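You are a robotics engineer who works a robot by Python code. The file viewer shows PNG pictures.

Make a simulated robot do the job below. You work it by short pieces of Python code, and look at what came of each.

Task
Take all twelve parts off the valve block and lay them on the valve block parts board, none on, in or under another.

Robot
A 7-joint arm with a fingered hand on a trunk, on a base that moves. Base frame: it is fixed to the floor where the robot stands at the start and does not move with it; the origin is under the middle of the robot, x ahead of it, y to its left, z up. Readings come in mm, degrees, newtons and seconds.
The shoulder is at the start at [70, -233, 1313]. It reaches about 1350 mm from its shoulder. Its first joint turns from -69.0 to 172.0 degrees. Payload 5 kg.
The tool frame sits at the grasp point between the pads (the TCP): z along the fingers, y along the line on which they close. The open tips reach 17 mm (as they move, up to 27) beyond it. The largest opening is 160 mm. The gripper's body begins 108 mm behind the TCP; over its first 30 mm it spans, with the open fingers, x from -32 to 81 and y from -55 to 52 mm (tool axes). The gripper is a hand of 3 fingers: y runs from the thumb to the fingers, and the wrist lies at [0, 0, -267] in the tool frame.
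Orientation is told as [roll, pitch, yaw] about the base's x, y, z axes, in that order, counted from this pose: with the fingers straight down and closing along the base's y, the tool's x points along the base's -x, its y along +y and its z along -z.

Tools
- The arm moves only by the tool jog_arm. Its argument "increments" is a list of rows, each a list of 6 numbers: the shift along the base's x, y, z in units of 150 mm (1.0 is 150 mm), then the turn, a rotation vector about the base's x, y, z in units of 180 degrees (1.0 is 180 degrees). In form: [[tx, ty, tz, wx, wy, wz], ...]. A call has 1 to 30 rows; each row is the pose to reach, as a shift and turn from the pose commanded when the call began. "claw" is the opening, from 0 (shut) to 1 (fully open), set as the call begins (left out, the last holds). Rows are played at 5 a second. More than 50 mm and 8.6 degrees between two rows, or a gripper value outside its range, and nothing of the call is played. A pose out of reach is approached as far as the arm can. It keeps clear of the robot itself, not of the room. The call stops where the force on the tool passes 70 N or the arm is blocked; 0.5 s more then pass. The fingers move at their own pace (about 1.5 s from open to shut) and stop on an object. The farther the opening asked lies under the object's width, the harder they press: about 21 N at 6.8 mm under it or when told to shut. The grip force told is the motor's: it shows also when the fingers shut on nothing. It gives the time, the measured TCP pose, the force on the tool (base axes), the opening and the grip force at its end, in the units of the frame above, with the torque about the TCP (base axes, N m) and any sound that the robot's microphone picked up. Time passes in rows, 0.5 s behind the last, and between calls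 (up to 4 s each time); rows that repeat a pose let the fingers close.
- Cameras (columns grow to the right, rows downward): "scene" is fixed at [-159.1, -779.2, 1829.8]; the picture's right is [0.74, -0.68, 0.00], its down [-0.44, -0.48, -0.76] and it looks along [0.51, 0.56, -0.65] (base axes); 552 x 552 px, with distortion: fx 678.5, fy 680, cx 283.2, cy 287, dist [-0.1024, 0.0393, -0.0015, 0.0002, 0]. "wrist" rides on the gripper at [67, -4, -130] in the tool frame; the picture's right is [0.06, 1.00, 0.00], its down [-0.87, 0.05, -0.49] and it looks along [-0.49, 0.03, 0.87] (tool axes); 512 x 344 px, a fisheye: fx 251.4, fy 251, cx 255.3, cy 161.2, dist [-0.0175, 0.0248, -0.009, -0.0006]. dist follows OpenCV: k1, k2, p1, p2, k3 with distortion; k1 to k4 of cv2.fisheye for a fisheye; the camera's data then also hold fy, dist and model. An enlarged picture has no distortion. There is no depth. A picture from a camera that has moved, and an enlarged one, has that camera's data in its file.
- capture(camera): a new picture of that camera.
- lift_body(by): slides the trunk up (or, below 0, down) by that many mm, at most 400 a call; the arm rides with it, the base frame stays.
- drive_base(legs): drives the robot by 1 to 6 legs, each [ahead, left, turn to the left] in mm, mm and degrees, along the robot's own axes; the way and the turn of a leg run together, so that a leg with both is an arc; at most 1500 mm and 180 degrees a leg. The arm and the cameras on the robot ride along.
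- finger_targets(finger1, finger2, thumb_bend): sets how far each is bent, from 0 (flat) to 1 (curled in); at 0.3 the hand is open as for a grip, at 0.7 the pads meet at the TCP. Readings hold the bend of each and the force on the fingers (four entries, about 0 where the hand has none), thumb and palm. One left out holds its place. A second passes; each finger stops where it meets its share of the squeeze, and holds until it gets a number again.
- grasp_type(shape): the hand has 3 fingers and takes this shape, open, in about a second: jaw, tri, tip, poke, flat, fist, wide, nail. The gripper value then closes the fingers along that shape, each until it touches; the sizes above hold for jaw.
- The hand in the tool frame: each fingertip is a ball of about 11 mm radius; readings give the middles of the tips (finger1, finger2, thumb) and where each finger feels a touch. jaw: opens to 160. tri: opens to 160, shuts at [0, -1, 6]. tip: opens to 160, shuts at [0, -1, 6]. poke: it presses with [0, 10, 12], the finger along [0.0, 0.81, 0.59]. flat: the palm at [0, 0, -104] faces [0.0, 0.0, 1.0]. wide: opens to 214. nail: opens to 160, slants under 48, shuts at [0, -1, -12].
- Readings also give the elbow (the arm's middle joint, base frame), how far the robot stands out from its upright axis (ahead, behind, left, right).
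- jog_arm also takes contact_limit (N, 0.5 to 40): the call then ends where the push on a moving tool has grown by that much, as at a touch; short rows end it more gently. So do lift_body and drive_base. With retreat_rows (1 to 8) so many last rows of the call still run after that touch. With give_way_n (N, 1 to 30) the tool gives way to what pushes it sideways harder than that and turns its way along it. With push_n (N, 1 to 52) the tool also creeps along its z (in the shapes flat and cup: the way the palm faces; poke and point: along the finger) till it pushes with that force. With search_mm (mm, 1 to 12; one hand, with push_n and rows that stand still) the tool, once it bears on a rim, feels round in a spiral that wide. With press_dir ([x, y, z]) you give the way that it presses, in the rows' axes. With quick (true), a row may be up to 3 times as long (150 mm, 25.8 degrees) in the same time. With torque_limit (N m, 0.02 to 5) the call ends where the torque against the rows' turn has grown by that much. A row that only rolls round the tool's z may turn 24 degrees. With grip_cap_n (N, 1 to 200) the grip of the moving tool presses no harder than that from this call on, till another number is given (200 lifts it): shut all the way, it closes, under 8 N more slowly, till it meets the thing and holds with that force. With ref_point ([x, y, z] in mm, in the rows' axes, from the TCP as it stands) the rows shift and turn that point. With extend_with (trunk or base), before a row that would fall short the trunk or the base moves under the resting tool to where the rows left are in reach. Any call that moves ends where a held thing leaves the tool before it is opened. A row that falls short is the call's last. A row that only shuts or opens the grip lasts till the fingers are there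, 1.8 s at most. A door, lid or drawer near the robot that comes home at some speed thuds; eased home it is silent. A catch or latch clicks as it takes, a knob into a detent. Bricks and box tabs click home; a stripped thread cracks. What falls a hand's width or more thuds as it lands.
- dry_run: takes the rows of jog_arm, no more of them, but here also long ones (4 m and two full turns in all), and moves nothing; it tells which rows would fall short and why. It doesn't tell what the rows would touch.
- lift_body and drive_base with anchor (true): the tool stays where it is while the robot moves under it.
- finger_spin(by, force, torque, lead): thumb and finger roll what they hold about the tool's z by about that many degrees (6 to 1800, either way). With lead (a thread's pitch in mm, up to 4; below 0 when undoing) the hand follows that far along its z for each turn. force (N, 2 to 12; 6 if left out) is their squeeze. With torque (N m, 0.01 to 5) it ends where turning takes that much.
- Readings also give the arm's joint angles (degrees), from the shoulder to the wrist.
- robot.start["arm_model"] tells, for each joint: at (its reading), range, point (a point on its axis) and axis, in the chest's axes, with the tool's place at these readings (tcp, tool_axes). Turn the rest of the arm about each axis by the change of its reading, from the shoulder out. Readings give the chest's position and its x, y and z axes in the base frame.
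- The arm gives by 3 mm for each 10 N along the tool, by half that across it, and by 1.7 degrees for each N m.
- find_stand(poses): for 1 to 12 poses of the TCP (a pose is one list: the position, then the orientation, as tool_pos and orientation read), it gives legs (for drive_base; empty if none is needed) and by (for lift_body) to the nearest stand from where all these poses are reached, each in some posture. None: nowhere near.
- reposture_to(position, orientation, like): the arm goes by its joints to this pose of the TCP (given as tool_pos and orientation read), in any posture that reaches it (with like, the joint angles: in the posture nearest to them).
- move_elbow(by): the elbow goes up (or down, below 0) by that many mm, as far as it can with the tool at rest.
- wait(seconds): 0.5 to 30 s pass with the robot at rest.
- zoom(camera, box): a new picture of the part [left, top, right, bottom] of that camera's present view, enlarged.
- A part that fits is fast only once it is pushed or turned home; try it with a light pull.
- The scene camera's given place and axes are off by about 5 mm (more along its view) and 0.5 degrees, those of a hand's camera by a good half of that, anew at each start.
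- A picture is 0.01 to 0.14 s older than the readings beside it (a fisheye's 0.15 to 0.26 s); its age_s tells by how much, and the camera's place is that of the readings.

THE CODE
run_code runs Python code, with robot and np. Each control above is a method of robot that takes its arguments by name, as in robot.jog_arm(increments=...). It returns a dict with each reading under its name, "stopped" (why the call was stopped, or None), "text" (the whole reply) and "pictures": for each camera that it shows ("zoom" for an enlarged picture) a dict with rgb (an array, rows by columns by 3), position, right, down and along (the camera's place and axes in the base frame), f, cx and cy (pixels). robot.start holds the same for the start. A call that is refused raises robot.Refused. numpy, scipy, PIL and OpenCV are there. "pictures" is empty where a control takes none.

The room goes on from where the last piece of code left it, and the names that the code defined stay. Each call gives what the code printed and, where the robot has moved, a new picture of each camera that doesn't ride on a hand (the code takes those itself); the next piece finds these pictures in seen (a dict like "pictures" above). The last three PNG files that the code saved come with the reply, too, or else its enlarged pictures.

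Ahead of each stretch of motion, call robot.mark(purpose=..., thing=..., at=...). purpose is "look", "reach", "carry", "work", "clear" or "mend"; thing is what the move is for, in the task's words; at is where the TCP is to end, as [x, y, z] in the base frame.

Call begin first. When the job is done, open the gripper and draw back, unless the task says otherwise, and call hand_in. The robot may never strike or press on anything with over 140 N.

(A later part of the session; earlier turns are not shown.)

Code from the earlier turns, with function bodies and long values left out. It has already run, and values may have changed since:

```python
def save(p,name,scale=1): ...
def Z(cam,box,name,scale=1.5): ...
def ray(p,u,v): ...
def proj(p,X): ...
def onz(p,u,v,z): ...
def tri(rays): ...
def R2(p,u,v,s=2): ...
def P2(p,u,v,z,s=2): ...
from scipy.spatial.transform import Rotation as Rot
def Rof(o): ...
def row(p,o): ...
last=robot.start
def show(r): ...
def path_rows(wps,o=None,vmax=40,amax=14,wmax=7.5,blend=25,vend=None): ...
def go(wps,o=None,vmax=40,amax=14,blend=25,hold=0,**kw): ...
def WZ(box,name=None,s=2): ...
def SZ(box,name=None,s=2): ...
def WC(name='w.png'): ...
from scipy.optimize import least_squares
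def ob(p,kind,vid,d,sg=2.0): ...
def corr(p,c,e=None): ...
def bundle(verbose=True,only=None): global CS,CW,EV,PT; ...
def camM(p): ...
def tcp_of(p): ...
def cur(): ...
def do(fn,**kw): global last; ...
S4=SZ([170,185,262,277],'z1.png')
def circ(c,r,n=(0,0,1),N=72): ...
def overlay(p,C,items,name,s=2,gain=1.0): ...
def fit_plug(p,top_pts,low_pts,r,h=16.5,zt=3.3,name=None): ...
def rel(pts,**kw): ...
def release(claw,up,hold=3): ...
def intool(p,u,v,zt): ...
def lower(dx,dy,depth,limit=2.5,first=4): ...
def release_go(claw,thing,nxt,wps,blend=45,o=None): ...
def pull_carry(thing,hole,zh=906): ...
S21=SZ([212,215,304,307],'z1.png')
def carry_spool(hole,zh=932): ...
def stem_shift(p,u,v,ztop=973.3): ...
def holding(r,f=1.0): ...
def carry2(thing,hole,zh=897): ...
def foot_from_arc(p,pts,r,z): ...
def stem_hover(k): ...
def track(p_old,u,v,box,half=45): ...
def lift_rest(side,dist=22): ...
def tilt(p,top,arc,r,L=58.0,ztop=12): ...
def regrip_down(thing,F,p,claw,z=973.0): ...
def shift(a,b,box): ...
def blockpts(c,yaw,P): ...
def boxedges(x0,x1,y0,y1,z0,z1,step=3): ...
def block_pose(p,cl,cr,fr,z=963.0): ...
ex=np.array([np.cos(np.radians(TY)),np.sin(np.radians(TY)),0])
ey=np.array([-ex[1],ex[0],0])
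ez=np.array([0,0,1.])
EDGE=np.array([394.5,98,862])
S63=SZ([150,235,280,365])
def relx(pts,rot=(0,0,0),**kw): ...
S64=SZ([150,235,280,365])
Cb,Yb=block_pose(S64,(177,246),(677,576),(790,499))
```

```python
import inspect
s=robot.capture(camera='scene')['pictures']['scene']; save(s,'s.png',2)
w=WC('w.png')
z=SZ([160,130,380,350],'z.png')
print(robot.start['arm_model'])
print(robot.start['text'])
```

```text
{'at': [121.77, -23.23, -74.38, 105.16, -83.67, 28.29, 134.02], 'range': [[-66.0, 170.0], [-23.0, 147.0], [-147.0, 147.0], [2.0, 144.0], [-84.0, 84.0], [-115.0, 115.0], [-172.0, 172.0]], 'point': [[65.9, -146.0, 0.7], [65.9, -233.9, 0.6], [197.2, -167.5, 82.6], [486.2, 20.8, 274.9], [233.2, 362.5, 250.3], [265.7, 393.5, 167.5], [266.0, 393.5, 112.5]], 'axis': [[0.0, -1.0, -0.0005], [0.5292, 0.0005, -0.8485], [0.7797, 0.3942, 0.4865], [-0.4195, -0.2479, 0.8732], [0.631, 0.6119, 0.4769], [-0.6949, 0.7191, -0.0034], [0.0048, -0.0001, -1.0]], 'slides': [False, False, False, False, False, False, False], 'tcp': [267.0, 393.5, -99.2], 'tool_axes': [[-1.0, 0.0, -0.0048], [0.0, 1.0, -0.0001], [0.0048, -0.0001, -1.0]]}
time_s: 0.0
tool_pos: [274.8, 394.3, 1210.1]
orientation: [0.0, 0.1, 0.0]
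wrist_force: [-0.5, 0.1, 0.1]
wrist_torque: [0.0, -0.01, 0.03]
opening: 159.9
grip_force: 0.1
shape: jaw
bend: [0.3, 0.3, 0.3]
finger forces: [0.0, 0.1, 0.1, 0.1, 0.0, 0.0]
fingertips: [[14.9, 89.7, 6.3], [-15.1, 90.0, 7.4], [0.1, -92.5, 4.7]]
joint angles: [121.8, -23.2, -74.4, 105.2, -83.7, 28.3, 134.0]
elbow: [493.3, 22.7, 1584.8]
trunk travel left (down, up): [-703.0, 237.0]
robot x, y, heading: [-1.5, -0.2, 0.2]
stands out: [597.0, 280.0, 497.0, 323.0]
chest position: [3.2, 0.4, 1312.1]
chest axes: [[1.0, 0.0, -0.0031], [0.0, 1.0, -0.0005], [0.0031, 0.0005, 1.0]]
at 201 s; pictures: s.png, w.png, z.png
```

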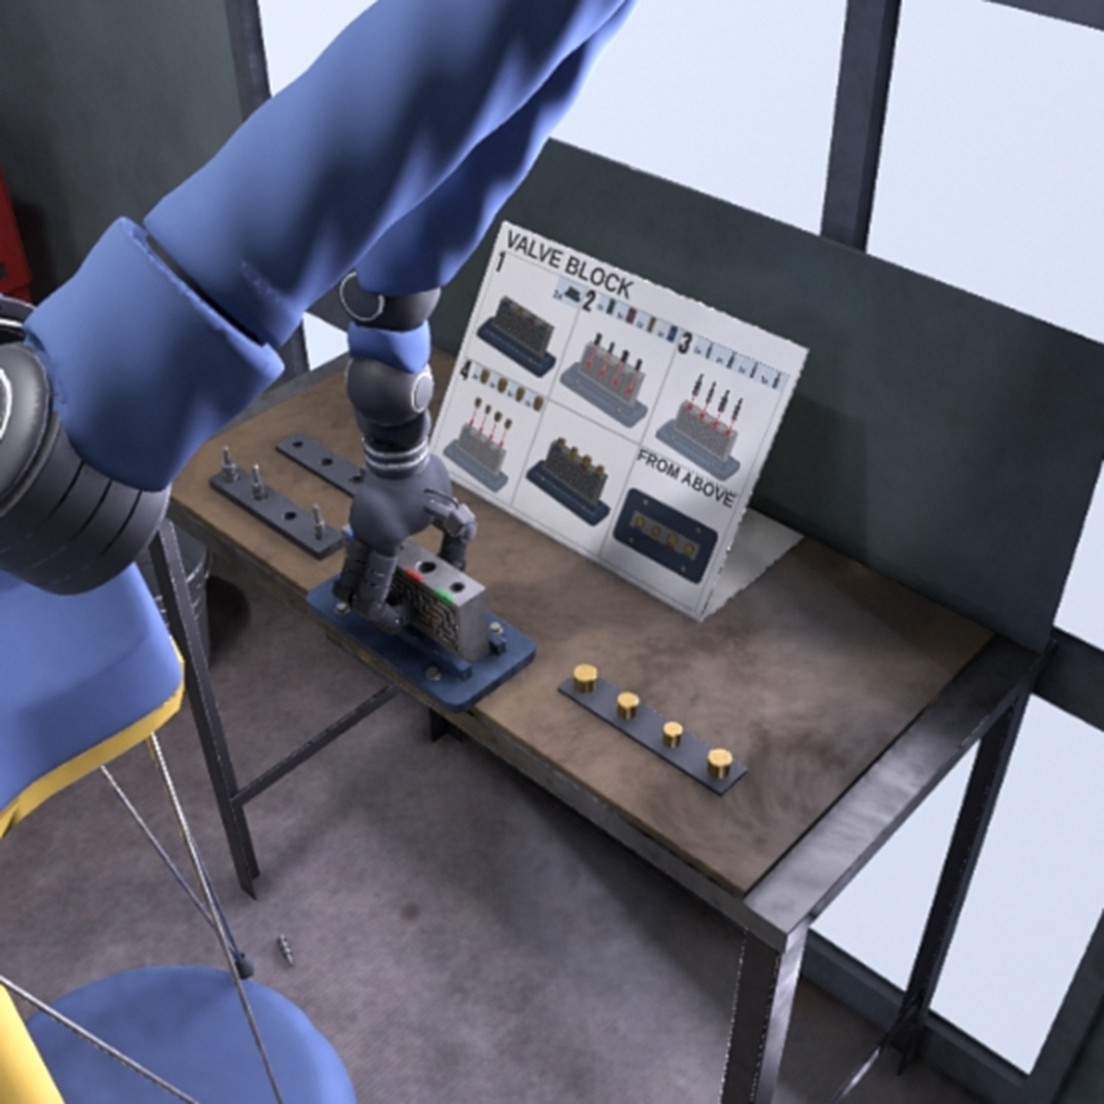

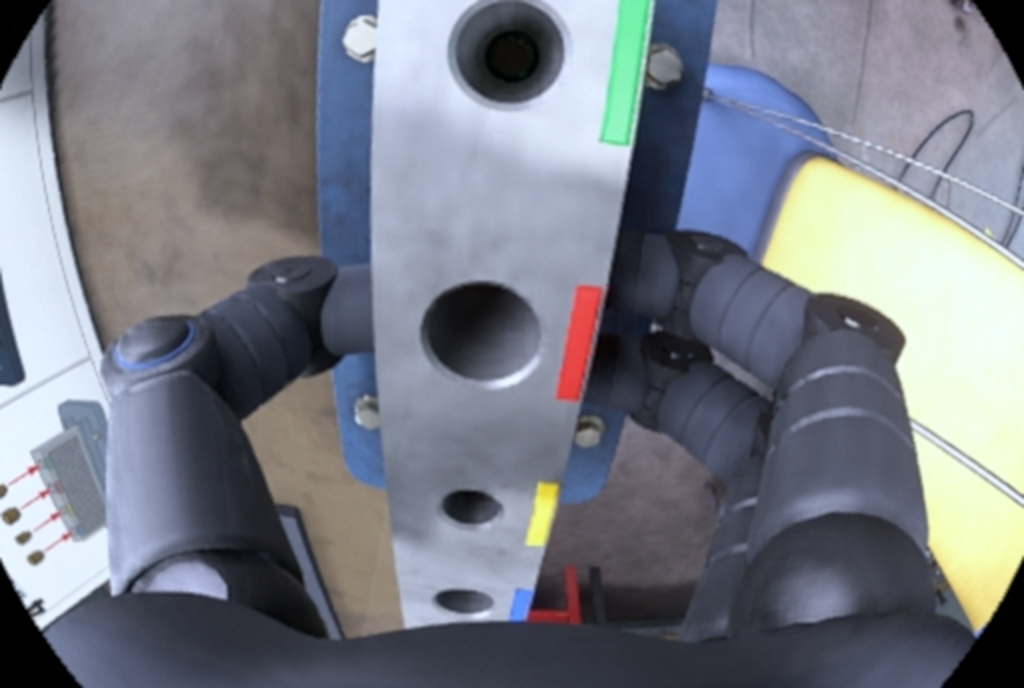

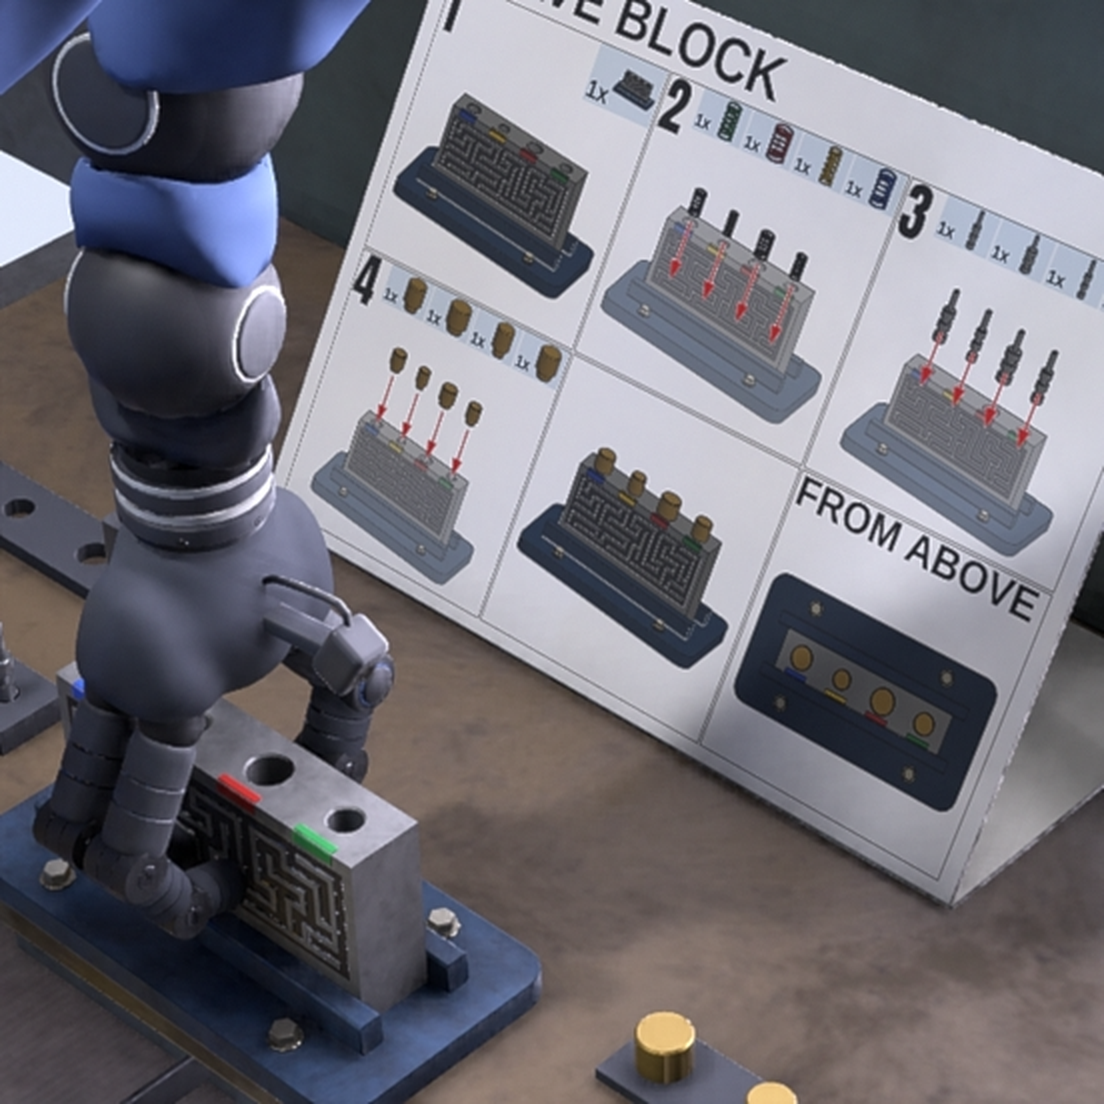

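```python
def rows_of(poses,p0=None,o0=None):
    if p0 is None: p0,o0=cur()
    out=[]
    for p,o in poses:
        rv=Rot.from_matrix(Rof(o)@Rof(o0).T).as_rotvec()
        out.append([float(v) for v in list((np.array(p)-p0)/150)+list(rv/np.pi)])
    return out
p0,o0=cur()
print(robot.dry_run(increments=[[0,0,0,0,0,0]])['text'])
rows=rows_of([(p0-ex*9*f+[0,0,-7*min(1,2*f)],o0+[4*f,0,-1.5*f]) for f in np.linspace(0.125,1,8)])
print(robot.dry_run(increments=rows)['text'])
def arcpose(th,piv,depth=10,lag=0,yaw=94.5):
    # th: body angle; piv: far bottom edge midpoint
    t=np.radians(th); e=np.array([np.cos(np.radians(yaw-90)),np.sin(np.radians(yaw-90)),0]); 
    a=-(118-depth+6); b=6.5
    if th<=90: P=np.array(piv)
    else: P=np.array(piv)+13*e; b=b-13
    p=P+e*(a*np.cos(t)+b*np.sin(t))+ez*(-a*np.sin(t)+b*np.cos(t))
    return p,np.array([-90+th+lag,0,yaw])
piv=np.array([423+59,92+4.5,862])
poses=[arcpose(t,piv,lag=l) for t,l in [(0,5),(30,0),(60,0),(90,0),(116,0),(135,-10)]]
for p in poses: print(p)
print(robot.find_stand(poses=[[float(x) for x in list(p)+list(o)] for p,o in poses])['text'])
```

```text
every row is in reach
fingertips at the last pose, as now bent (base frame): [[398.0, 72.0, 916.0], [395.0, 102.0, 915.0], [450.0, 93.0, 915.0]]
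every row is in reach
fingertips at the last pose, as now bent (base frame): [[389.0, 72.0, 910.0], [388.0, 102.0, 909.0], [442.0, 92.0, 906.0]]
(array([368.4,  87.6, 868.5]), array([-85. ,   0. ,  94.5]))
(array([386.8,  89. , 924.6]), array([-60. ,   0. ,  94.5]))
(array([430.8,  92.5, 964. ]), array([-30. ,   0. ,  94.5]))
(array([488.5,  97. , 976. ]), array([ 0. ,  0. , 94.5]))
(array([539. , 101. , 967.3]), array([26. ,  0. , 94.5]))
(array([570.7, 103.5, 947.2]), array([35. ,  0. , 94.5]))
legs: []
by: 200.0
at 201 s; pictures: scene
```

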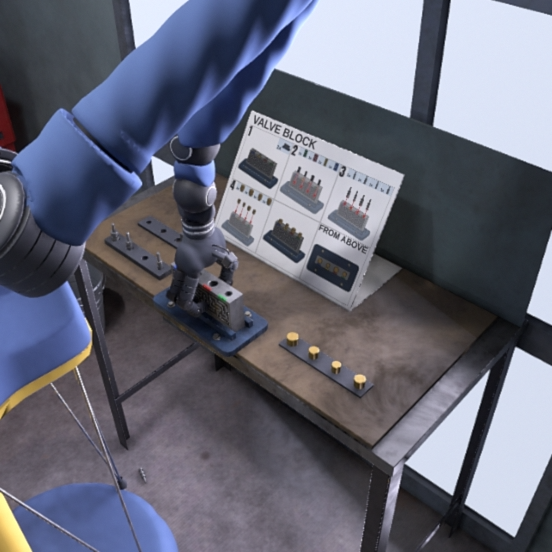

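```python
robot.mark(purpose='work',thing='valve block',at=[415.,89.,894.])
r=do(robot.jog_arm,increments=rows+[rows[-1]])
z=SZ([140,250,290,380],'z.png'); w=WC('w.png')
```

```text
t 203.6 pos [415.0, 88.4, 900.0] ori [3.3, 0.2, 94.8] F [17.7, 0.7, 13.5] T [0.01, -0.19, -0.28] open 37.4 grip 20.4 stopped None
  tips [[14.2, 20.2, -14.8], [-14.9, 20.3, -14.5], [0.2, -32.5, -14.2]] ff [7.0, 6.0, 0.0, 0.0, 31.3, 0.0] J [120.2, 18.1, -137.8, 143.4, -44.3, -5.3, 14.1]
  > touch: [[15.3, 13.0, -14.9], [-15.1, 10.6, -14.2], [-2.7, -24.1, -10.0]]
  > joints allow a turn about the tool's z of: [150.0, -180.0]
  est [415.   88.4 900. ] [ 3.3  0.2 94.8] meas-est [-0.2  0.7  6.2]
at 204 s; pictures: scene, z.png, w.png
```

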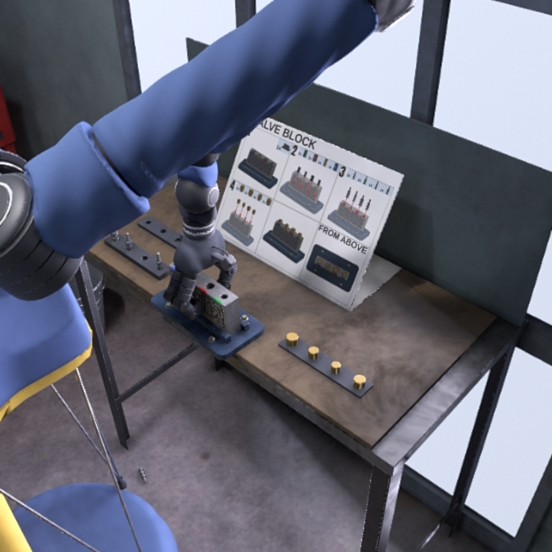

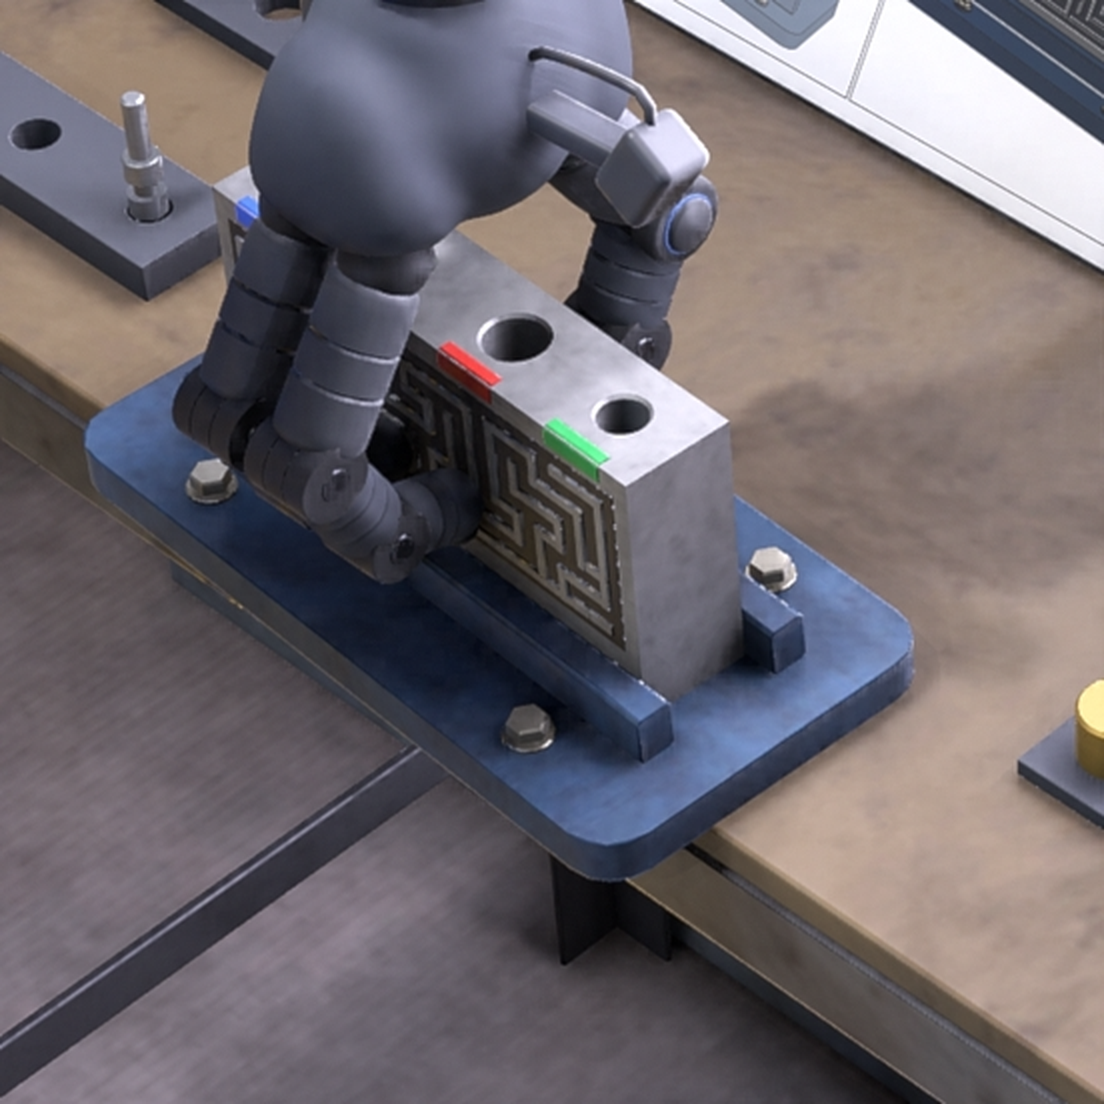

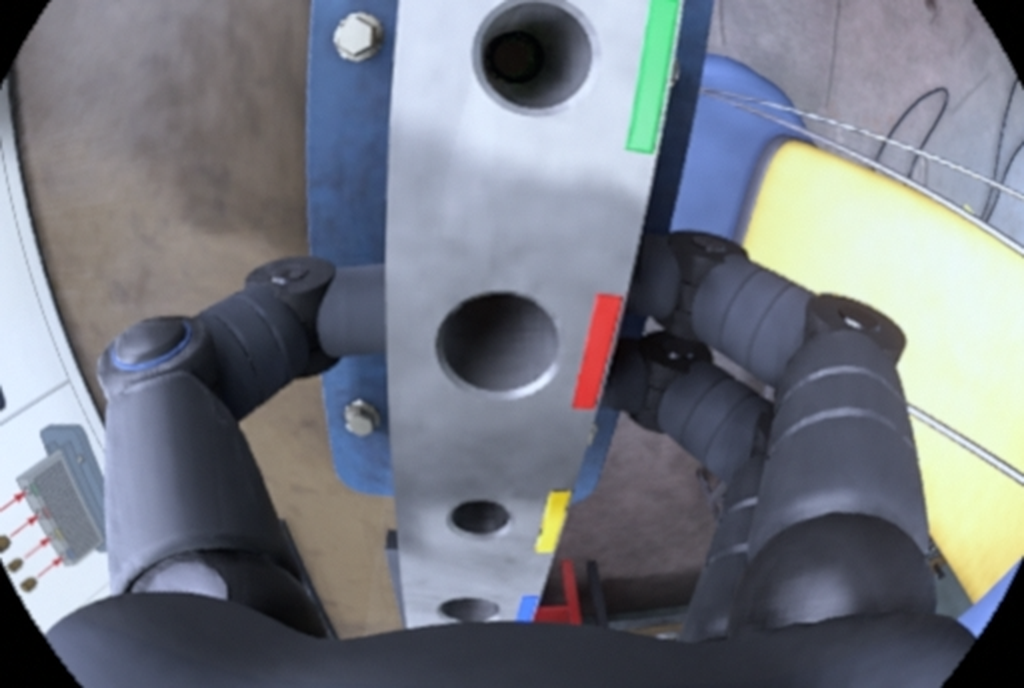

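```python
c,y=block_pose(z,(213,187),(627,487),(727,422))
print('behind edge',(c-EDGE)@ex)
q=corr(z,CS)
for nm,uv,zz in [('bolt nl',(211,474),881),('bolt nr',(528,722),881),('bolt fr',(772,563),881)]: print(nm,P2(q,*uv,zz))
cb=np.array([c[0],c[1],862])
overlay(z,CS,[(blockpts(cb,y,boxedges(-18,18,-88,88,13,101)),'red'),(blockpts(cb,y,boxedges(-59,59,-119,119,0,13)),'yellow'),([EDGE+ey*t for t in np.arange(-200,200,3)],'lime')],'o.png')
```

```text
centre [421.7  90.8 963. ] yaw 1.66 len 176.0 35.3
behind edge 26.45401084507355
bolt nl [377.4 161.5 881. ]
bolt nr [381.   20.8 881. ]
bolt fr [469.6  23.4 881. ]
at 204 s; pictures: o.png
```

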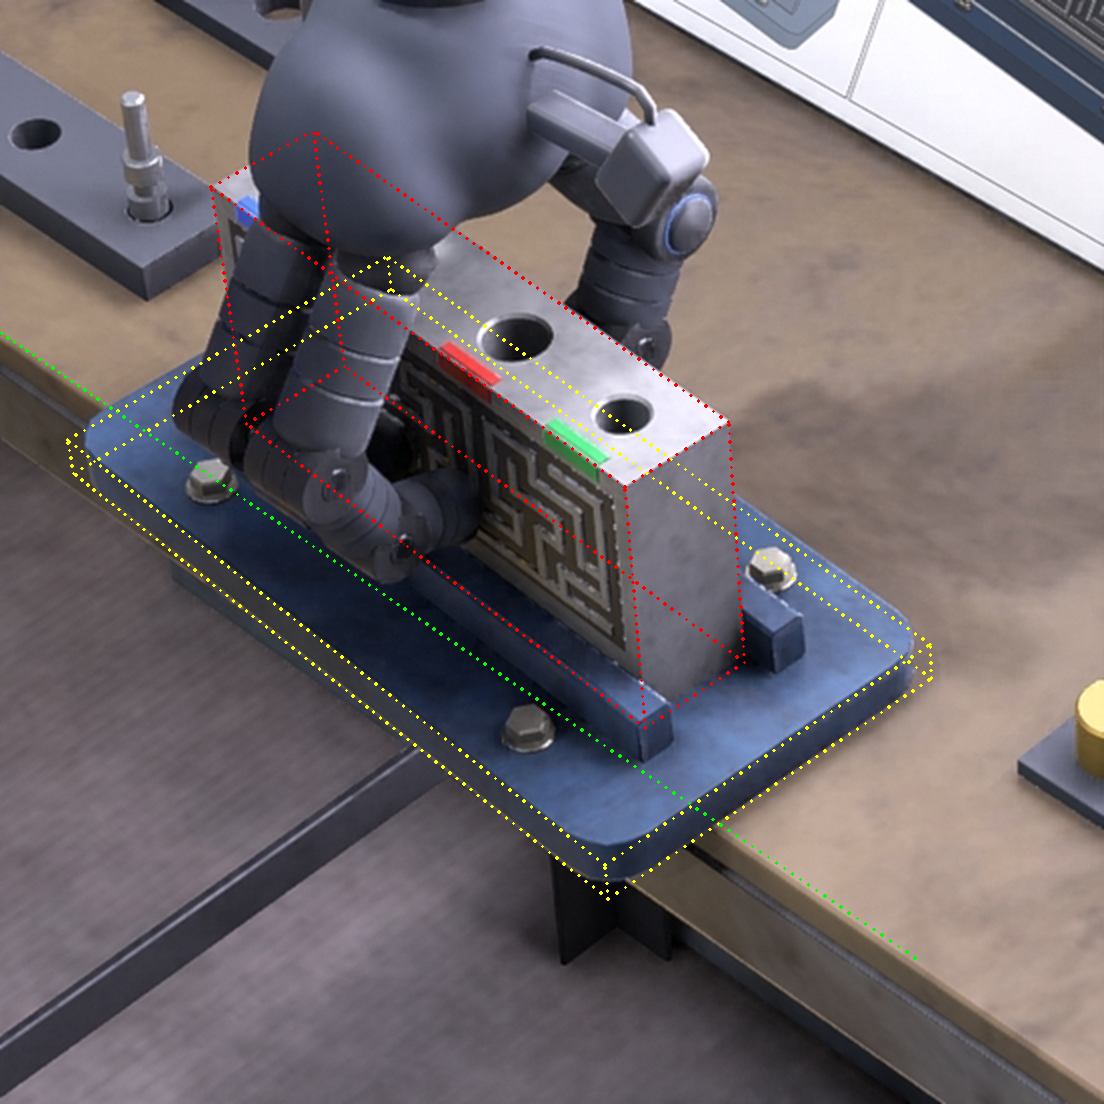

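```python
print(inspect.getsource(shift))
s2=robot.capture(camera='scene')['pictures']['scene']
for box in [(275,325,380,400),(100,215,172,282),(300,200,400,300),(340,400,400,480)]:
    print(box,shift(s,s2,box),shift(robot.start['pictures']['scene'],s2,box))
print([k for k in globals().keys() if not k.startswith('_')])
```

```text
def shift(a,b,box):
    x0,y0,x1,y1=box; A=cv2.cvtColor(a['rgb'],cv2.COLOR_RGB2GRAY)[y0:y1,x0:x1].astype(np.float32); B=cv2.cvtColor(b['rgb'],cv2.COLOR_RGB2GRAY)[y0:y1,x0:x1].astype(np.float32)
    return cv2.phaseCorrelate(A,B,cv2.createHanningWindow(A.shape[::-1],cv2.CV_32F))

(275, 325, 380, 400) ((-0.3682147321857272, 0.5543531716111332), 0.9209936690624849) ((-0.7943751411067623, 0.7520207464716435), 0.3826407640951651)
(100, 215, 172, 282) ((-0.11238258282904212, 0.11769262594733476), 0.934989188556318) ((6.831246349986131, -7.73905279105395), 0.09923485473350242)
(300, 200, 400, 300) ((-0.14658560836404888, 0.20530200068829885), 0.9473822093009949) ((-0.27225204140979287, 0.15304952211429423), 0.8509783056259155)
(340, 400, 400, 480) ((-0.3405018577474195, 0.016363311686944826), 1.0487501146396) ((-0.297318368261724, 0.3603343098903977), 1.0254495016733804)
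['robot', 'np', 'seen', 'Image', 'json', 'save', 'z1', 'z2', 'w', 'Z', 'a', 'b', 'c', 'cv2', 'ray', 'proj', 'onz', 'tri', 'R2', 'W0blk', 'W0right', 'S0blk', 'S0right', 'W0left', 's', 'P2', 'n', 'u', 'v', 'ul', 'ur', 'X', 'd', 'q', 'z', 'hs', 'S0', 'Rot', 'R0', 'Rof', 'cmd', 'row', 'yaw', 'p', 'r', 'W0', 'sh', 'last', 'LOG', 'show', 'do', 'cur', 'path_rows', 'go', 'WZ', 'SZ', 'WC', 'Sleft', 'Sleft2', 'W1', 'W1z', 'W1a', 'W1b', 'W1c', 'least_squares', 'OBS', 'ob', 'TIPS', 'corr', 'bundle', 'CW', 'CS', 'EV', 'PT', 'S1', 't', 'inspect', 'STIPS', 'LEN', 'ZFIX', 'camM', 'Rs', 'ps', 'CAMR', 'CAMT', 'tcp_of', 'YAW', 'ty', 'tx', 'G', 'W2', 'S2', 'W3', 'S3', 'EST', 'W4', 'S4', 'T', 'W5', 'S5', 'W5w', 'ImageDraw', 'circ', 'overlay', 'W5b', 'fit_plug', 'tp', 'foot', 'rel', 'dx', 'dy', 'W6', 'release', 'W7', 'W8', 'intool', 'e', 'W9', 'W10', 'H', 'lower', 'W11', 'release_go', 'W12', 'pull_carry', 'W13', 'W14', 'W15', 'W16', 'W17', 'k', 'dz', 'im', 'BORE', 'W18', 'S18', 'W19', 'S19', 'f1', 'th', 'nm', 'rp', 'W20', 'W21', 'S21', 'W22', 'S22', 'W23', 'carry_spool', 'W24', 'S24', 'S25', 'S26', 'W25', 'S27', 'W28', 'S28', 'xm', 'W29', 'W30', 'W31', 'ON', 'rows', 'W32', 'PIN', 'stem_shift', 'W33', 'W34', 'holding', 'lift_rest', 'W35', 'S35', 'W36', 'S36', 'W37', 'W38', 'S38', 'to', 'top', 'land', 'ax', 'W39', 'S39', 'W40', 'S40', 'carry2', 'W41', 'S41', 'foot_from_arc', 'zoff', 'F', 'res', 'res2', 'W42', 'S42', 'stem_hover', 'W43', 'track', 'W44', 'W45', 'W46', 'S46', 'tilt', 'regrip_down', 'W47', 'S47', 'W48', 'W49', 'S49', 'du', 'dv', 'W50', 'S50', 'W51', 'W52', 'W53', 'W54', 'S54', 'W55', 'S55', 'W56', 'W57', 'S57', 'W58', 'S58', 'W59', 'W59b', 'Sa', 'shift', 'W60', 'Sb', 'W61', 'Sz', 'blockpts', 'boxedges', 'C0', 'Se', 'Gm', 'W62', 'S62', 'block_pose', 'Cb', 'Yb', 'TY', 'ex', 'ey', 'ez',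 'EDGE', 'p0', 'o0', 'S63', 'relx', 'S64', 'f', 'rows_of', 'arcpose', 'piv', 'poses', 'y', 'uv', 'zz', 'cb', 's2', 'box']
at 204 s; pictures: none, as the robot has not moved
```

```python
AM=robot.start['arm_model']
AT=np.array(AM['at']); RNG=np.array(AM['range']); APT=np.array(AM['point']); AAX=np.array(AM['axis']); 
def fk(J,chest=(0,0,0),Rc=np.eye(3)):
    R=np.eye(3); t=np.zeros(3); pts=[]
    for i in range(7):
        pts.append(R@APT[i]+t)
        Ri=Rot.from_rotvec(AAX[i]/np.linalg.norm(AAX[i])*np.radians(J[i]-AT[i])).as_matrix()
        t=t+R@(APT[i]-Ri@APT[i]); R=R@Ri
    p=R@np.array(AM['tcp'])+t; M=R@np.array(AM['tool_axes']).T
    return np.array(chest)+Rc@p,Rc@M,np.array(chest)+np.array(pts)@Rc.T
Jn=np.array(last['joint angles']); ch=np.array(last['chest position']); Rc=np.array(last['chest axes']).T
p,M,pts=fk(Jn,ch,Rc); print(p,last['tool_pos'],pts[3],last['elbow'])
def ik(p,o,J0,chest,Rc=np.eye(3),w=0.02):
    Rt=Rof(o); mid=RNG.mean(1); half=(RNG[:,1]-RNG[:,0])/2
    def f(J):
        q,M,_=fk(J,chest,Rc)
        return np.r_[q-p,300*Rot.from_matrix(M@Rt.T).as_rotvec(),w*(J-J0),1.0*((J-mid)/half)**4]
    s=least_squares(f,np.clip(J0,RNG[:,0]+.1,RNG[:,1]-.1),bounds=(RNG[:,0],RNG[:,1]))
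    return s.x,np.linalg.norm(s.fun[:6])
c=np.array([421.7,90.8,862]); Yb=1.7; eb=np.array([np.cos(np.radians(Yb)),np.sin(np.radians(Yb)),0]); piv=c+59*eb
arc=[arcpose(t,piv,lag=l,yaw=90+Yb) for t,l in [(0,10),(15,5),(30,0),(45,0),(60,0),(75,0),(90,0),(103,0),(116,0),(135,-10)]]
np.set_printoptions(precision=1,suppress=True,linewidth=200)
for base in [(-250,201,1319),(-300,201,1319),(-200,201,1319),(-200,300,1319),(-200,201,1450),(-250,201,1200)]:
    print(base); J=Jn.copy(); out=[]
    for p,o in arc[6::-1]:
        J,e=ik(p,o,J,np.array(base)+[10,0,0]); out.append((J,e,fk(J,np.array(base)+[10,0,0])[2][3]))
    for k in (0,3,6): print('  ',out[k][0],round(out[k][1],1),out[k][2])
    J=out[0][0]
    for p,o in arc[7:]:
        J,e=ik(p,o,J,np.array(base)+[10,0,0])
    print('  end',J,round(e,1))
```

```text
[412.7  87.6 901.2] [415.0, 88.4, 900.0] [ 544.3 -188.  1563.4] [543.0, -182.7, 1566.3]
(-250, 201, 1319)
   [ 118.9   23.3 -131.   108.3  -55.1   16.8  -11.1] 0.0 [ 298.5 -228.7 1554.2]
   [ 111.4   18.7 -133.1  139.   -70.5  -52.8   28.1] 0.0 [ 338.4 -186.6 1494.1]
   [  88.4   18.7 -147.   132.9  -27.2 -115.   -11.9] 11.2 [ 363.6 -193.  1274.8]
  end [ 104.1   -0.3 -147.    56.8  -84.    68.3  -58.5] 0.8
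(-300, 201, 1319)
   [ 117.7   21.2 -131.9  101.   -55.1   19.8  -15.4] 0.0 [ 259.4 -209.9 1546.9]
   [ 107.8   26.2 -127.3  133.3  -66.7  -51.2   12.8] 0.0 [ 274.7 -253.9 1457.9]
   [  77.3   29.6 -126.8  128.   -57.5 -114.2   -2.3] 0.0 [ 262.3 -283.8 1188.3]
  end [ 102.6   -0.9 -147.    50.8  -84.    67.6  -60.2] 25.7
(-200, 201, 1319)
   [ 120.    24.9 -130.4  115.3  -55.1   14.    -6.8] 0.0 [ 339.  -243.5 1560.4]
   [ 120.2   -0.4 -147.   144.   -61.3  -54.1   46. ] 3.9 [ 376.1   -8.9 1576.4]
   [  87.8   19.5 -147.   137.   -25.8 -115.   -14.2] 36.3 [ 410.7 -201.  1269.5]
  end [ 108.9    5.7 -143.    72.7  -70.5   62.8  -40.5] 0.0
(-200, 300, 1319)
   [ 121.4   34.5 -133.2  116.8  -57.6   12.7  -15.6] 0.0 [ 297.1 -229.3 1547.9]
   [ 117.5   29.9 -147.   144.   -49.4  -59.     6.7] 20.2 [ 330.5 -196.4 1522.4]
   [  87.7   31.4 -147.   138.9  -46.7 -115.     1.5] 37.7 [ 364.4 -208.9 1269.8]
  end [ 109.6   11.7 -145.7   74.   -73.7   60.3  -48.4] 0.0
(-200, 201, 1450)
   [ 108.5   23.4 -132.5  111.4  -51.9    4.2   -8.8] 0.0 [ 382.7 -230.5 1595. ]
   [  98.2    6.1 -144.   134.7  -78.6  -65.7   49.1] 0.1 [ 435.1  -70.6 1501.8]
   [  75.6   16.4 -147.   122.8  -35.1 -115.    -2.8] 37.1 [ 396.1 -171.5 1286.5]
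  end [  97.2    5.6 -140.2   65.3  -70.8   55.3  -41.9] 0.0
(-250, 201, 1200)
   [ 128.5   23.6 -129.7  108.5  -58.2   26.4  -11.7] 0.0 [ 251.7 -231.6 1510.4]
   [ 125.6   21.8 -128.4  143.5  -68.3  -38.8   25.5] 0.0 [ 271.5 -214.5 1492.5]
   [ 125.2  -23.  -147.   144.   -84.   -46.1   86.7] 121.4 [ 258.9  205.3 1469.9]
  end [ 114.5    1.3 -147.    64.3  -84.    71.9  -56.9] 15.1
at 204 s; pictures: none, as the robot has not moved
```

```python
import time
AXN=AAX/np.linalg.norm(AAX,axis=1)[:,None]; KS=[np.array([[0,-a[2],a[1]],[a[2],0,-a[0]],[-a[1],a[0],0]]) for a in AXN]
TCP0=np.array(AM['tcp']); TA0=np.array(AM['tool_axes']).T
def fk2(J):
    R=np.eye(3); t=np.zeros(3); pts=np.zeros((7,3)); axs=np.zeros((7,3))
    for i in range(7):
        pts[i]=R@APT[i]+t; axs[i]=R@AXN[i]
        a=np.radians(J[i]-AT[i]); Ri=np.eye(3)+np.sin(a)*KS[i]+(1-np.cos(a))*KS[i]@KS[i]
        t=t+R@(APT[i]-Ri@APT[i]); R=R@Ri
    return R@TCP0+t,R@TA0,pts,axs
MID=RNG.mean(1); HALF=(RNG[:,1]-RNG[:,0])/2
def ik2(p,Rt,J,it=40,k=6.0):
    J=J.copy()
    for n in range(it):
        q,M,pts,axs=fk2(J)
        E=Rt@M.T; w=0.5*np.array([E[2,1]-E[1,2],E[0,2]-E[2,0],E[1,0]-E[0,1]])
        if np.trace(E)<1: w=Rot.from_matrix(E).as_rotvec()
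        e=np.r_[p-q,300*w]
        Jm=np.r_[np.cross(axs,q-pts).T,300*axs.T]*np.pi/180
        Pi=Jm.T@np.linalg.inv(Jm@Jm.T+0.02*np.eye(6)); d=Pi@e
        u=(J-MID)/HALF; g=-k*u**7*100/HALF*3 if n<it-6 else 0*u
        d=d+(np.eye(7)-np.linalg.pinv(Jm)@Jm)@np.clip(g,-5,5)
        d*=min(1,20/np.abs(d).max()+1e-9) if np.abs(d).max()>0 else 1
        J=np.clip(J+d,RNG[:,0],RNG[:,1])
    return J,np.linalg.norm(e),pts
def margin(J): return np.minimum(J-RNG[:,0],RNG[:,1]-J).min()
rng=np.random.default_rng(0)
def follow(arc,chest,J0,it=14):
    J=J0; out=[]
    for p,o in arc:
        J,e,pts=ik2(p-chest,Rof(o),J,it); out.append((J,e,pts+chest))
    return out
t0=time.time()
for base in [(-250,201,1319),(-300,201,1319),(-250,201,1150),(-250,201,1480),(-200,400,1319),(-250,50,1319),(-100,400,1450)]:
    chest=np.array(base)+[10.,0,0]; sols=[]
    for k in range(8):
        J,e,_=ik2(arc[0][0]-chest,Rof(arc[0][1]),MID+HALF*rng.uniform(-.7,.7,7),50)
        if e<1 and all(np.abs(J-s0).max()>25 for s0 in sols): sols.append(J)
    for J in sols:
        out=follow(arc,chest,J)
        print(base,'J0',J.round(),'Jend',out[-1][0].round(),'marg',[int(margin(o[0])) for o in out],'err',round(max(o[1] for o in out),1),'elb',out[0][2][3].round(),out[-1][2][3].round())
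print(time.time()-t0)
```

```text
(-250, 201, 1319) J0 [-24.   5. -23. 132.  24. -25. 168.] Jend [105. -14. 147.  56.  84.  65.  76.] marg [3, 6, 3, 0, 0, 0, 0, 0, 0, 0] err 658.2 elb [-369.  -74.  793.] [ 366.   81. 1432.]
(-300, 201, 1319) J0 [  75.   31. -123.  128.  -62. -115.   -1.] Jend [  53.  -11.    5.   63.   -7. -115. -168.] marg [0, 10, 8, 9, 0, 0, 0, 0, 0, 0] err 253.5 elb [ 250. -295. 1169.] [ 242.   70. 1021.]
(-250, 201, 1480) J0 [  -9.   28.  -53.  114.   53.  -15. -171.] Jend [  41.  -11.    5.   64.  -10. -115. -166.] marg [1, 0, 0, 15, 3, 0, 0, 0, 0, 0] err 180.6 elb [-213. -281.  977.] [ 219.   69. 1091.]
(-200, 400, 1319) J0 [  -7.   61.  -58.  136.   64.  -24. -159.] Jend [ 108.   19. -144.   71.  -84.   54.  -61.] marg [8, 1, 0, 0, 0, 0, 1, 1, 0, 0] err 25.6 elb [-159. -305. 1014.] [ 398.    5. 1456.]
(-200, 400, 1319) J0 [ 169.  120.  127.  136.   61.  -24. -159.] Jend [170. 129. 145. 113. -84.  49.   1.] marg [1, 0, 0, 0, 0, 0, 0, 0, 0, 0] err 1103.6 elb [-160. -305. 1014.] [-157. -257.  950.]
(-250, 50, 1319) J0 [-15.   2. -45. 125.  47. -20. 157.] Jend [107. -17. 147.  51.  84.  73.  94.] marg [15, 13, 2, 0, 0, 0, 0, 0, 0, 0] err 885.7 elb [-294. -175.  770.] [ 355.  -41. 1449.]
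(-100, 400, 1450) J0 [ -17.   56.  -63.  124.   68.   -8. -156.] Jend [  94.   32. -124.   84.  -84.   33.  -48.] marg [15, 10, 3, 0, 1, 0, 0, 1, 1, 0] err 5.0 elb [-133. -275. 1118.] [ 467. -108. 1466.]
(-100, 400, 1450) J0 [ -46.    5.    9.  126.   -6.    0. -171.] Jend [  94.   32. -124.   84.  -84.   33.  -48.] marg [1, 5, 3, 0, 0, 0, 0, 1, 1, 0] err 7.0 elb [-400.   71. 1042.] [ 467. -108. 1466.]
2.7893054485321045
at 204 s; pictures: none, as the robot has not moved
```

```python
SH=APT[1]; WR=APT[5]; EL=APT[3]
print(np.linalg.norm(EL-SH),np.linalg.norm(APT[5]-EL),TA0.T@(APT[5]-TCP0))
def selfmotion(p,o,chest,Rc=np.eye(3),n=40):
    # all solutions by sampling: continuation along the null space from several starts
    Rt=Rc.T@Rof(o); pp=Rc.T@(p-chest); sols=[]
    for k in range(n):
        J,e,pts=ik2(pp,Rt,MID+HALF*rng.uniform(-.9,.9,7),25,k=0.0)
        if e<1:
            w=pts[5]-SH; w/=np.linalg.norm(w); el=pts[3]-SH; el-=w*(el@w); up=np.array([0,0,1.])-w*w[2]; up/=np.linalg.norm(up); rt=np.cross(w,up)
            sols.append((np.degrees(np.arctan2(el@rt,el@up)),margin(J),J))
    return sorted(sols,key=lambda s:s[0])
def arcl(lags=((0,15),(30,5),(60,0),(90,-5),(116,-12),(135,-15)),flip=False):
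    out=[]
    for t,l in lags:
        p,o=arcpose(t,piv,lag=l,yaw=90+Yb)
        if flip: o=np.array([-o[0],0,o[2]-180])
        out.append((p,o))
    return out
t0=time.time()
for base in [(-250,201,1319),(-150,400,1400)]:
  for flip in (False,True):
    print(base,flip)
    for p,o in arcl(flip=flip):
        S=selfmotion(p,o,np.array(base)+[10.,0,0],n=60)
        print('  ',o[0],[(int(a),int(m)) for a,m,J in S][::max(1,len(S)//10)])
print(time.time()-t0)
for n in ['S3','S4','S5','S21','S22']: print(n,globals()[n]['rgb'].shape,globals()[n].get('f'))
save(S4,'a.png',2); save(S21,'b.png',2)
```

```text
562.8185053816194 446.1617419725721 [   0.    -0.  -266.7]
(-250, 201, 1319) False
   -75.0 [(-172, 7), (-143, 0), (-143, 0), (-143, 0), (68, 1), (75, 0), (138, 0), (162, 3), (164, 3), (176, 5)]
   -55.0 [(-160, 0), (-150, 0), (67, 3), (76, 3), (88, 3), (103, 3), (120, 3), (131, 3), (140, 3), (164, 1), (165, 0), (165, 0)]
   -30.0 [(40, 11), (42, 11), (62, 10), (72, 0), (72, 0)]
   -5.0 [(30, 0), (31, 1), (35, 6), (50, 21), (59, 15), (64, 10), (71, 3), (72, 2), (74, 0)]
   14.0 [(56, 5), (60, 1), (62, 0), (62, 0), (62, 0), (62, 0)]
   30.0 [(21, 0), (23, 3), (24, 4), (32, 0), (32, 0), (32, 0), (32, 0)]
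(-250, 201, 1319) True
   75.0 [(-178, 9), (-175, 9), (-143, 0), (-143, 0), (-143, 0), (-143, 0), (77, 0), (129, 0), (150, 10), (163, 10), (175, 9), (177, 9)]
   55.0 [(-161, 0), (-160, 1), (-156, 3), (-152, 1), (-150, 0), (110, 3), (114, 3), (121, 3), (122, 3), (130, 3), (133, 3), (137, 3), (147, 3), (165, 0)]
   30.0 []
   5.0 [(53, 3), (59, 5), (74, 0)]
   -14.0 [(57, 4)]
   -30.0 [(-23, 0), (32, 0), (32, 0)]
(-150, 400, 1400) False
   -75.0 [(71, 2), (73, 4), (76, 7), (78, 9), (104, 0), (105, 11), (106, 11), (111, 11), (112, 11), (115, 10), (115, 10), (116, 10), (118, 10), (132, 7), (160, 2), (161, 2)]
   -55.0 [(-160, 0), (59, 0), (65, 0), (68, 0), (72, 0), (73, 0), (77, 0), (86, 0), (93, 0), (96, 0), (97, 0), (98, 0), (101, 0), (102, 0), (104, 0), (105, 0), (139, 0), (142, 0), (172, 0)]
   -30.0 [(25, 0), (25, 0), (37, 2), (44, 2), (49, 2), (51, 0), (51, 0), (51, 0), (62, 2), (77, 2), (78, 2), (82, 2), (82, 2), (83, 2), (87, 0), (123, 1), (171, 2)]
   -5.0 [(31, 0), (38, 5), (39, 6), (44, 8), (44, 0), (44, 0), (52, 10), (62, 16), (67, 11), (68, 10), (70, 8), (72, 6), (76, 2)]
   14.0 [(-33, 1), (-32, 0), (-32, 0), (-32, 0), (37, 0), (60, 6)]
   30.0 [(-40, 3), (30, 0), (37, 8), (46, 2), (49, 0), (49, 0)]
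(-150, 400, 1400) True
   75.0 [(-169, 0), (69, 0), (71, 3), (82, 12), (91, 12), (100, 12), (104, 0), (110, 11), (126, 11), (152, 11)]
   55.0 [(-159, 0), (-158, 0), (59, 0), (87, 0), (98, 0), (100, 0), (102, 0), (120, 0), (150, 0), (164, 0)]
   30.0 [(-32, 1), (40, 2), (49, 2), (51, 0), (51, 0), (52, 1), (54, 2), (63, 2), (70, 2), (75, 2), (79, 2), (80, 2), (86, 2), (87, 1), (121, 0), (140, 2), (143, 2), (150, 2), (164, 2)]
   5.0 [(31, 0), (47, 6), (52, 10), (62, 16), (63, 15), (68, 10), (77, 1)]
   -14.0 [(38, 0), (53, 14), (54, 13), (67, 0)]
   -30.0 [(31, 1), (49, 0)]
24.232608556747437
S3 (552, 552, 3) 4048.1
S4 (552, 552, 3) 4048.1
S5 (552, 552, 3) 4025.6
S21 (552, 552, 3) 4063.2
S22 (552, 552, 3) 4059.4
at 204 s; pictures: a.png, b.png
```

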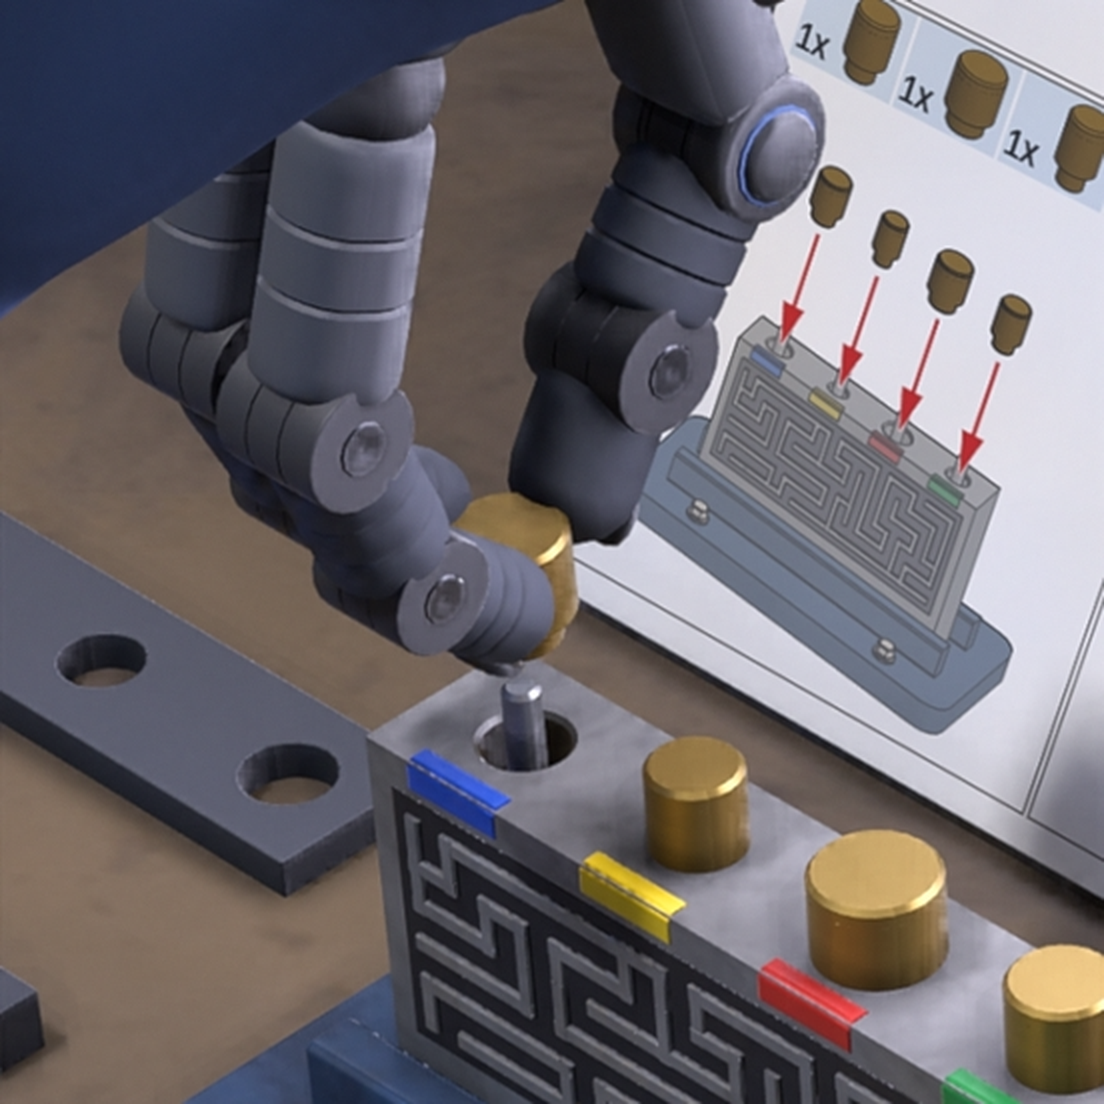

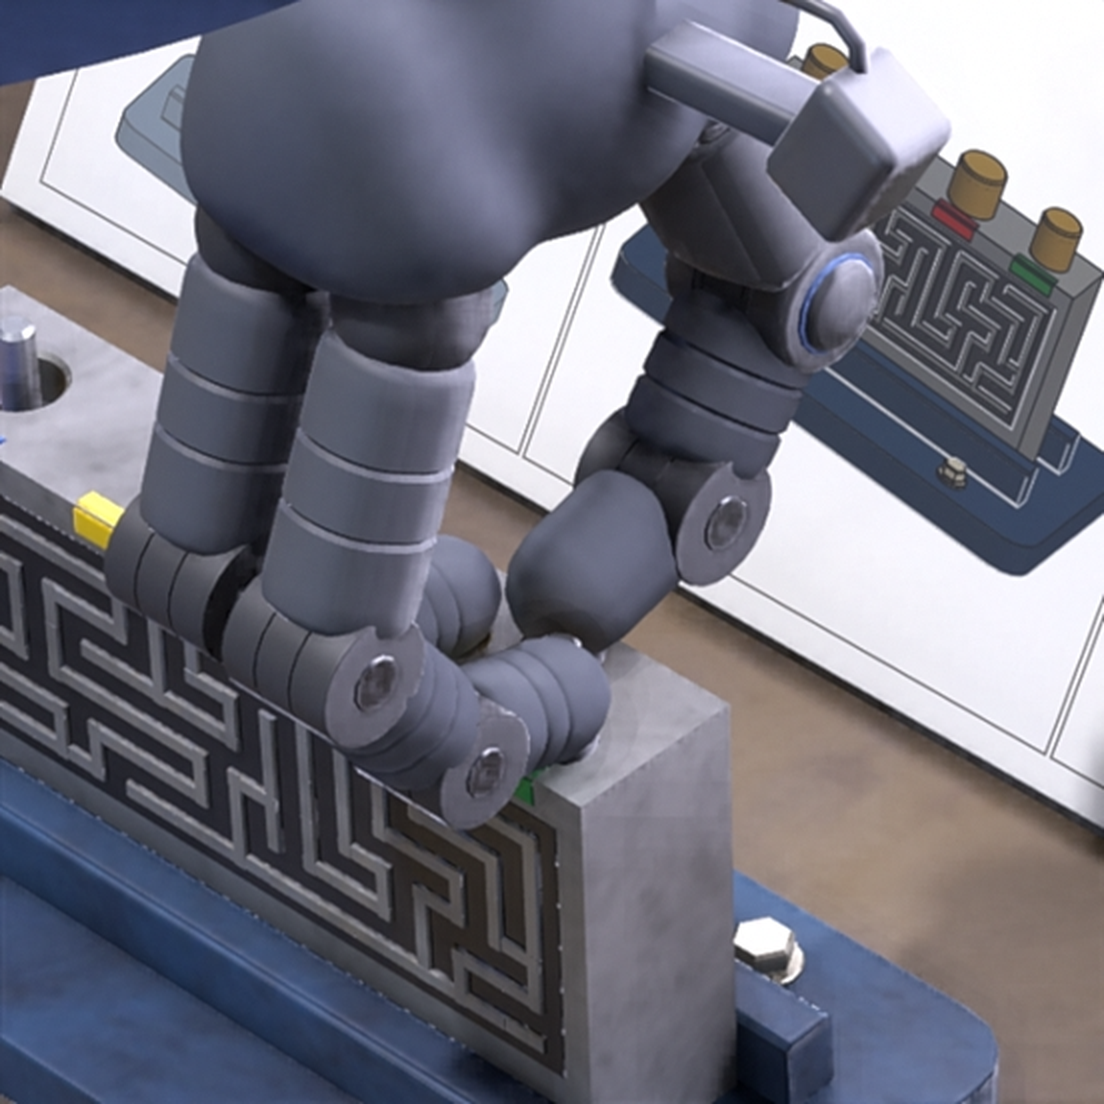

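```python
def chest_of(b):
    Rz=Rot.from_euler('z',b[3],degrees=True).as_matrix(); return np.array([b[0],b[1],b[2]])+Rz@[10.,0,0],Rz
def optstand(arc,b0,J0s,lo,hi,pw=6,wm=30):
    n=len(arc); Rts=[Rof(o) for p,o in arc]
    def f(x):
        b=x[:4]; ch,Rz=chest_of(b); Js=x[4:].reshape(n,7); out=[]
        for (p,o),Rt,J in zip(arc,Rts,Js):
            q,M,pts,_=fk2(J); E=(Rz@M)@Rt.T
            out+=[ch+Rz@q-p,150*np.array([E[2,1]-E[1,2],E[0,2]-E[2,0],E[1,0]-E[0,1]])]
            mg=np.minimum(J-RNG[:,0],RNG[:,1]-J); out.append(wm*np.exp(-mg/8)/3)
        out.append(0.03*np.diff(Js,axis=0).ravel()); out.append((b-b0)*np.array([.002,.002,.002,.02]))
        return np.concatenate(out)
    x0=np.r_[b0,np.ravel(J0s)]; L=np.r_[lo,np.tile(RNG[:,0],n)]; Hh=np.r_[hi,np.tile(RNG[:,1],n)]
    s=least_squares(f,np.clip(x0,L+1e-3,Hh-1e-3),bounds=(L,Hh),max_nfev=60,x_scale=np.r_[10,10,10,1,np.ones(7*n)])
    return s.x[:4],s.x[4:].reshape(n,7),s.cost
A=arcl(((0,15),(30,5),(60,0),(90,-5),(116,-10),(135,-15)))
J0s=np.array([[80,30,-120,120,-55,-90,0],[90,30,-120,125,-60,-80,0],[105,25,-128,125,-60,-40,0],[115,23,-130,108,-55,10,-10],[108,15,-135,85,-60,40,-30],[105,10,-140,70,-65,55,-40]],float)
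t0=time.time()
for lo,hi in [([-600,100,1000,-5],[-100,500,1540,5]),([-600,0,1000,-60],[-50,500,1540,60]),([-600,-300,1000,-60],[-50,500,1540,60])]:
    b,Js,cost=optstand(A,np.array([-250,200,1319,0.]),J0s,lo,hi)
    print(b,round(cost,1)); ch,Rz=chest_of(b)
    for J in Js: print('   ',J.round(),int(margin(J)),(ch+Rz@fk2(J)[2][3]).round())
print(time.time()-t0)
```

```text
[-267.9  100.  1540.     5. ] 40.7
    [  66.   14. -138.  106.  -43. -111.    1.] 4 [ 327. -196. 1291.]
    [  66.   28. -116.  118.  -52.  -91.  -13.] 24 [ 308. -319. 1318.]
    [  87.   24. -122.  116.  -63.  -46.    3.] 21 [ 368. -278. 1493.]
    [  93.   23. -121.   99.  -59.   -7.  -12.] 24 [ 373. -268. 1547.]
    [  92.   14. -126.   74.  -63.   26.  -26.] 20 [ 388. -181. 1539.]
    [  86.   -0. -139.   44.  -74.   53.  -47.] 8 [ 382.  -51. 1474.]
[-394.7   21.3 1540.    43.8] 27.1
    [  63.   47. -132.  108.  -27. -109.   -4.] 6 [ 344. -138. 1335.]
    [  58.   63. -107.  119.  -39.  -88.  -16.] 24 [ 328. -283. 1382.]
    [  82.   67. -116.  117.  -60.  -47.   -2.] 23 [ 349. -286. 1491.]
    [  92.   65. -120.   99.  -61.   -8.  -15.] 22 [ 356. -271. 1533.]
    [  92.   55. -126.   74.  -65.   25.  -29.] 18 [ 379. -175. 1533.]
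    [  85.   40. -137.   44.  -73.   54.  -48.] 10 [ 378.  -37. 1478.]
[-373.3   18.2 1540.    36.4] 28.9
    [  64.   39. -133.  107.  -27. -109.   -7.] 5 [ 344. -160. 1323.]
    [  56.   56. -103.  119.  -39.  -90.  -21.] 25 [ 319. -315. 1344.]
    [  86.   55. -120.  116.  -62.  -46.    3.] 22 [ 367. -276. 1496.]
    [  93.   55. -122.   99.  -60.   -7.  -12.] 23 [ 370. -270. 1542.]
    [  92.   45. -126.   73.  -64.   25.  -27.] 19 [ 387. -182. 1535.]
    [  85.   31. -137.   43.  -73.   54.  -47.] 9 [ 380.  -48. 1475.]
12.727365970611572
at 204 s; pictures: none, as the robot has not moved
```

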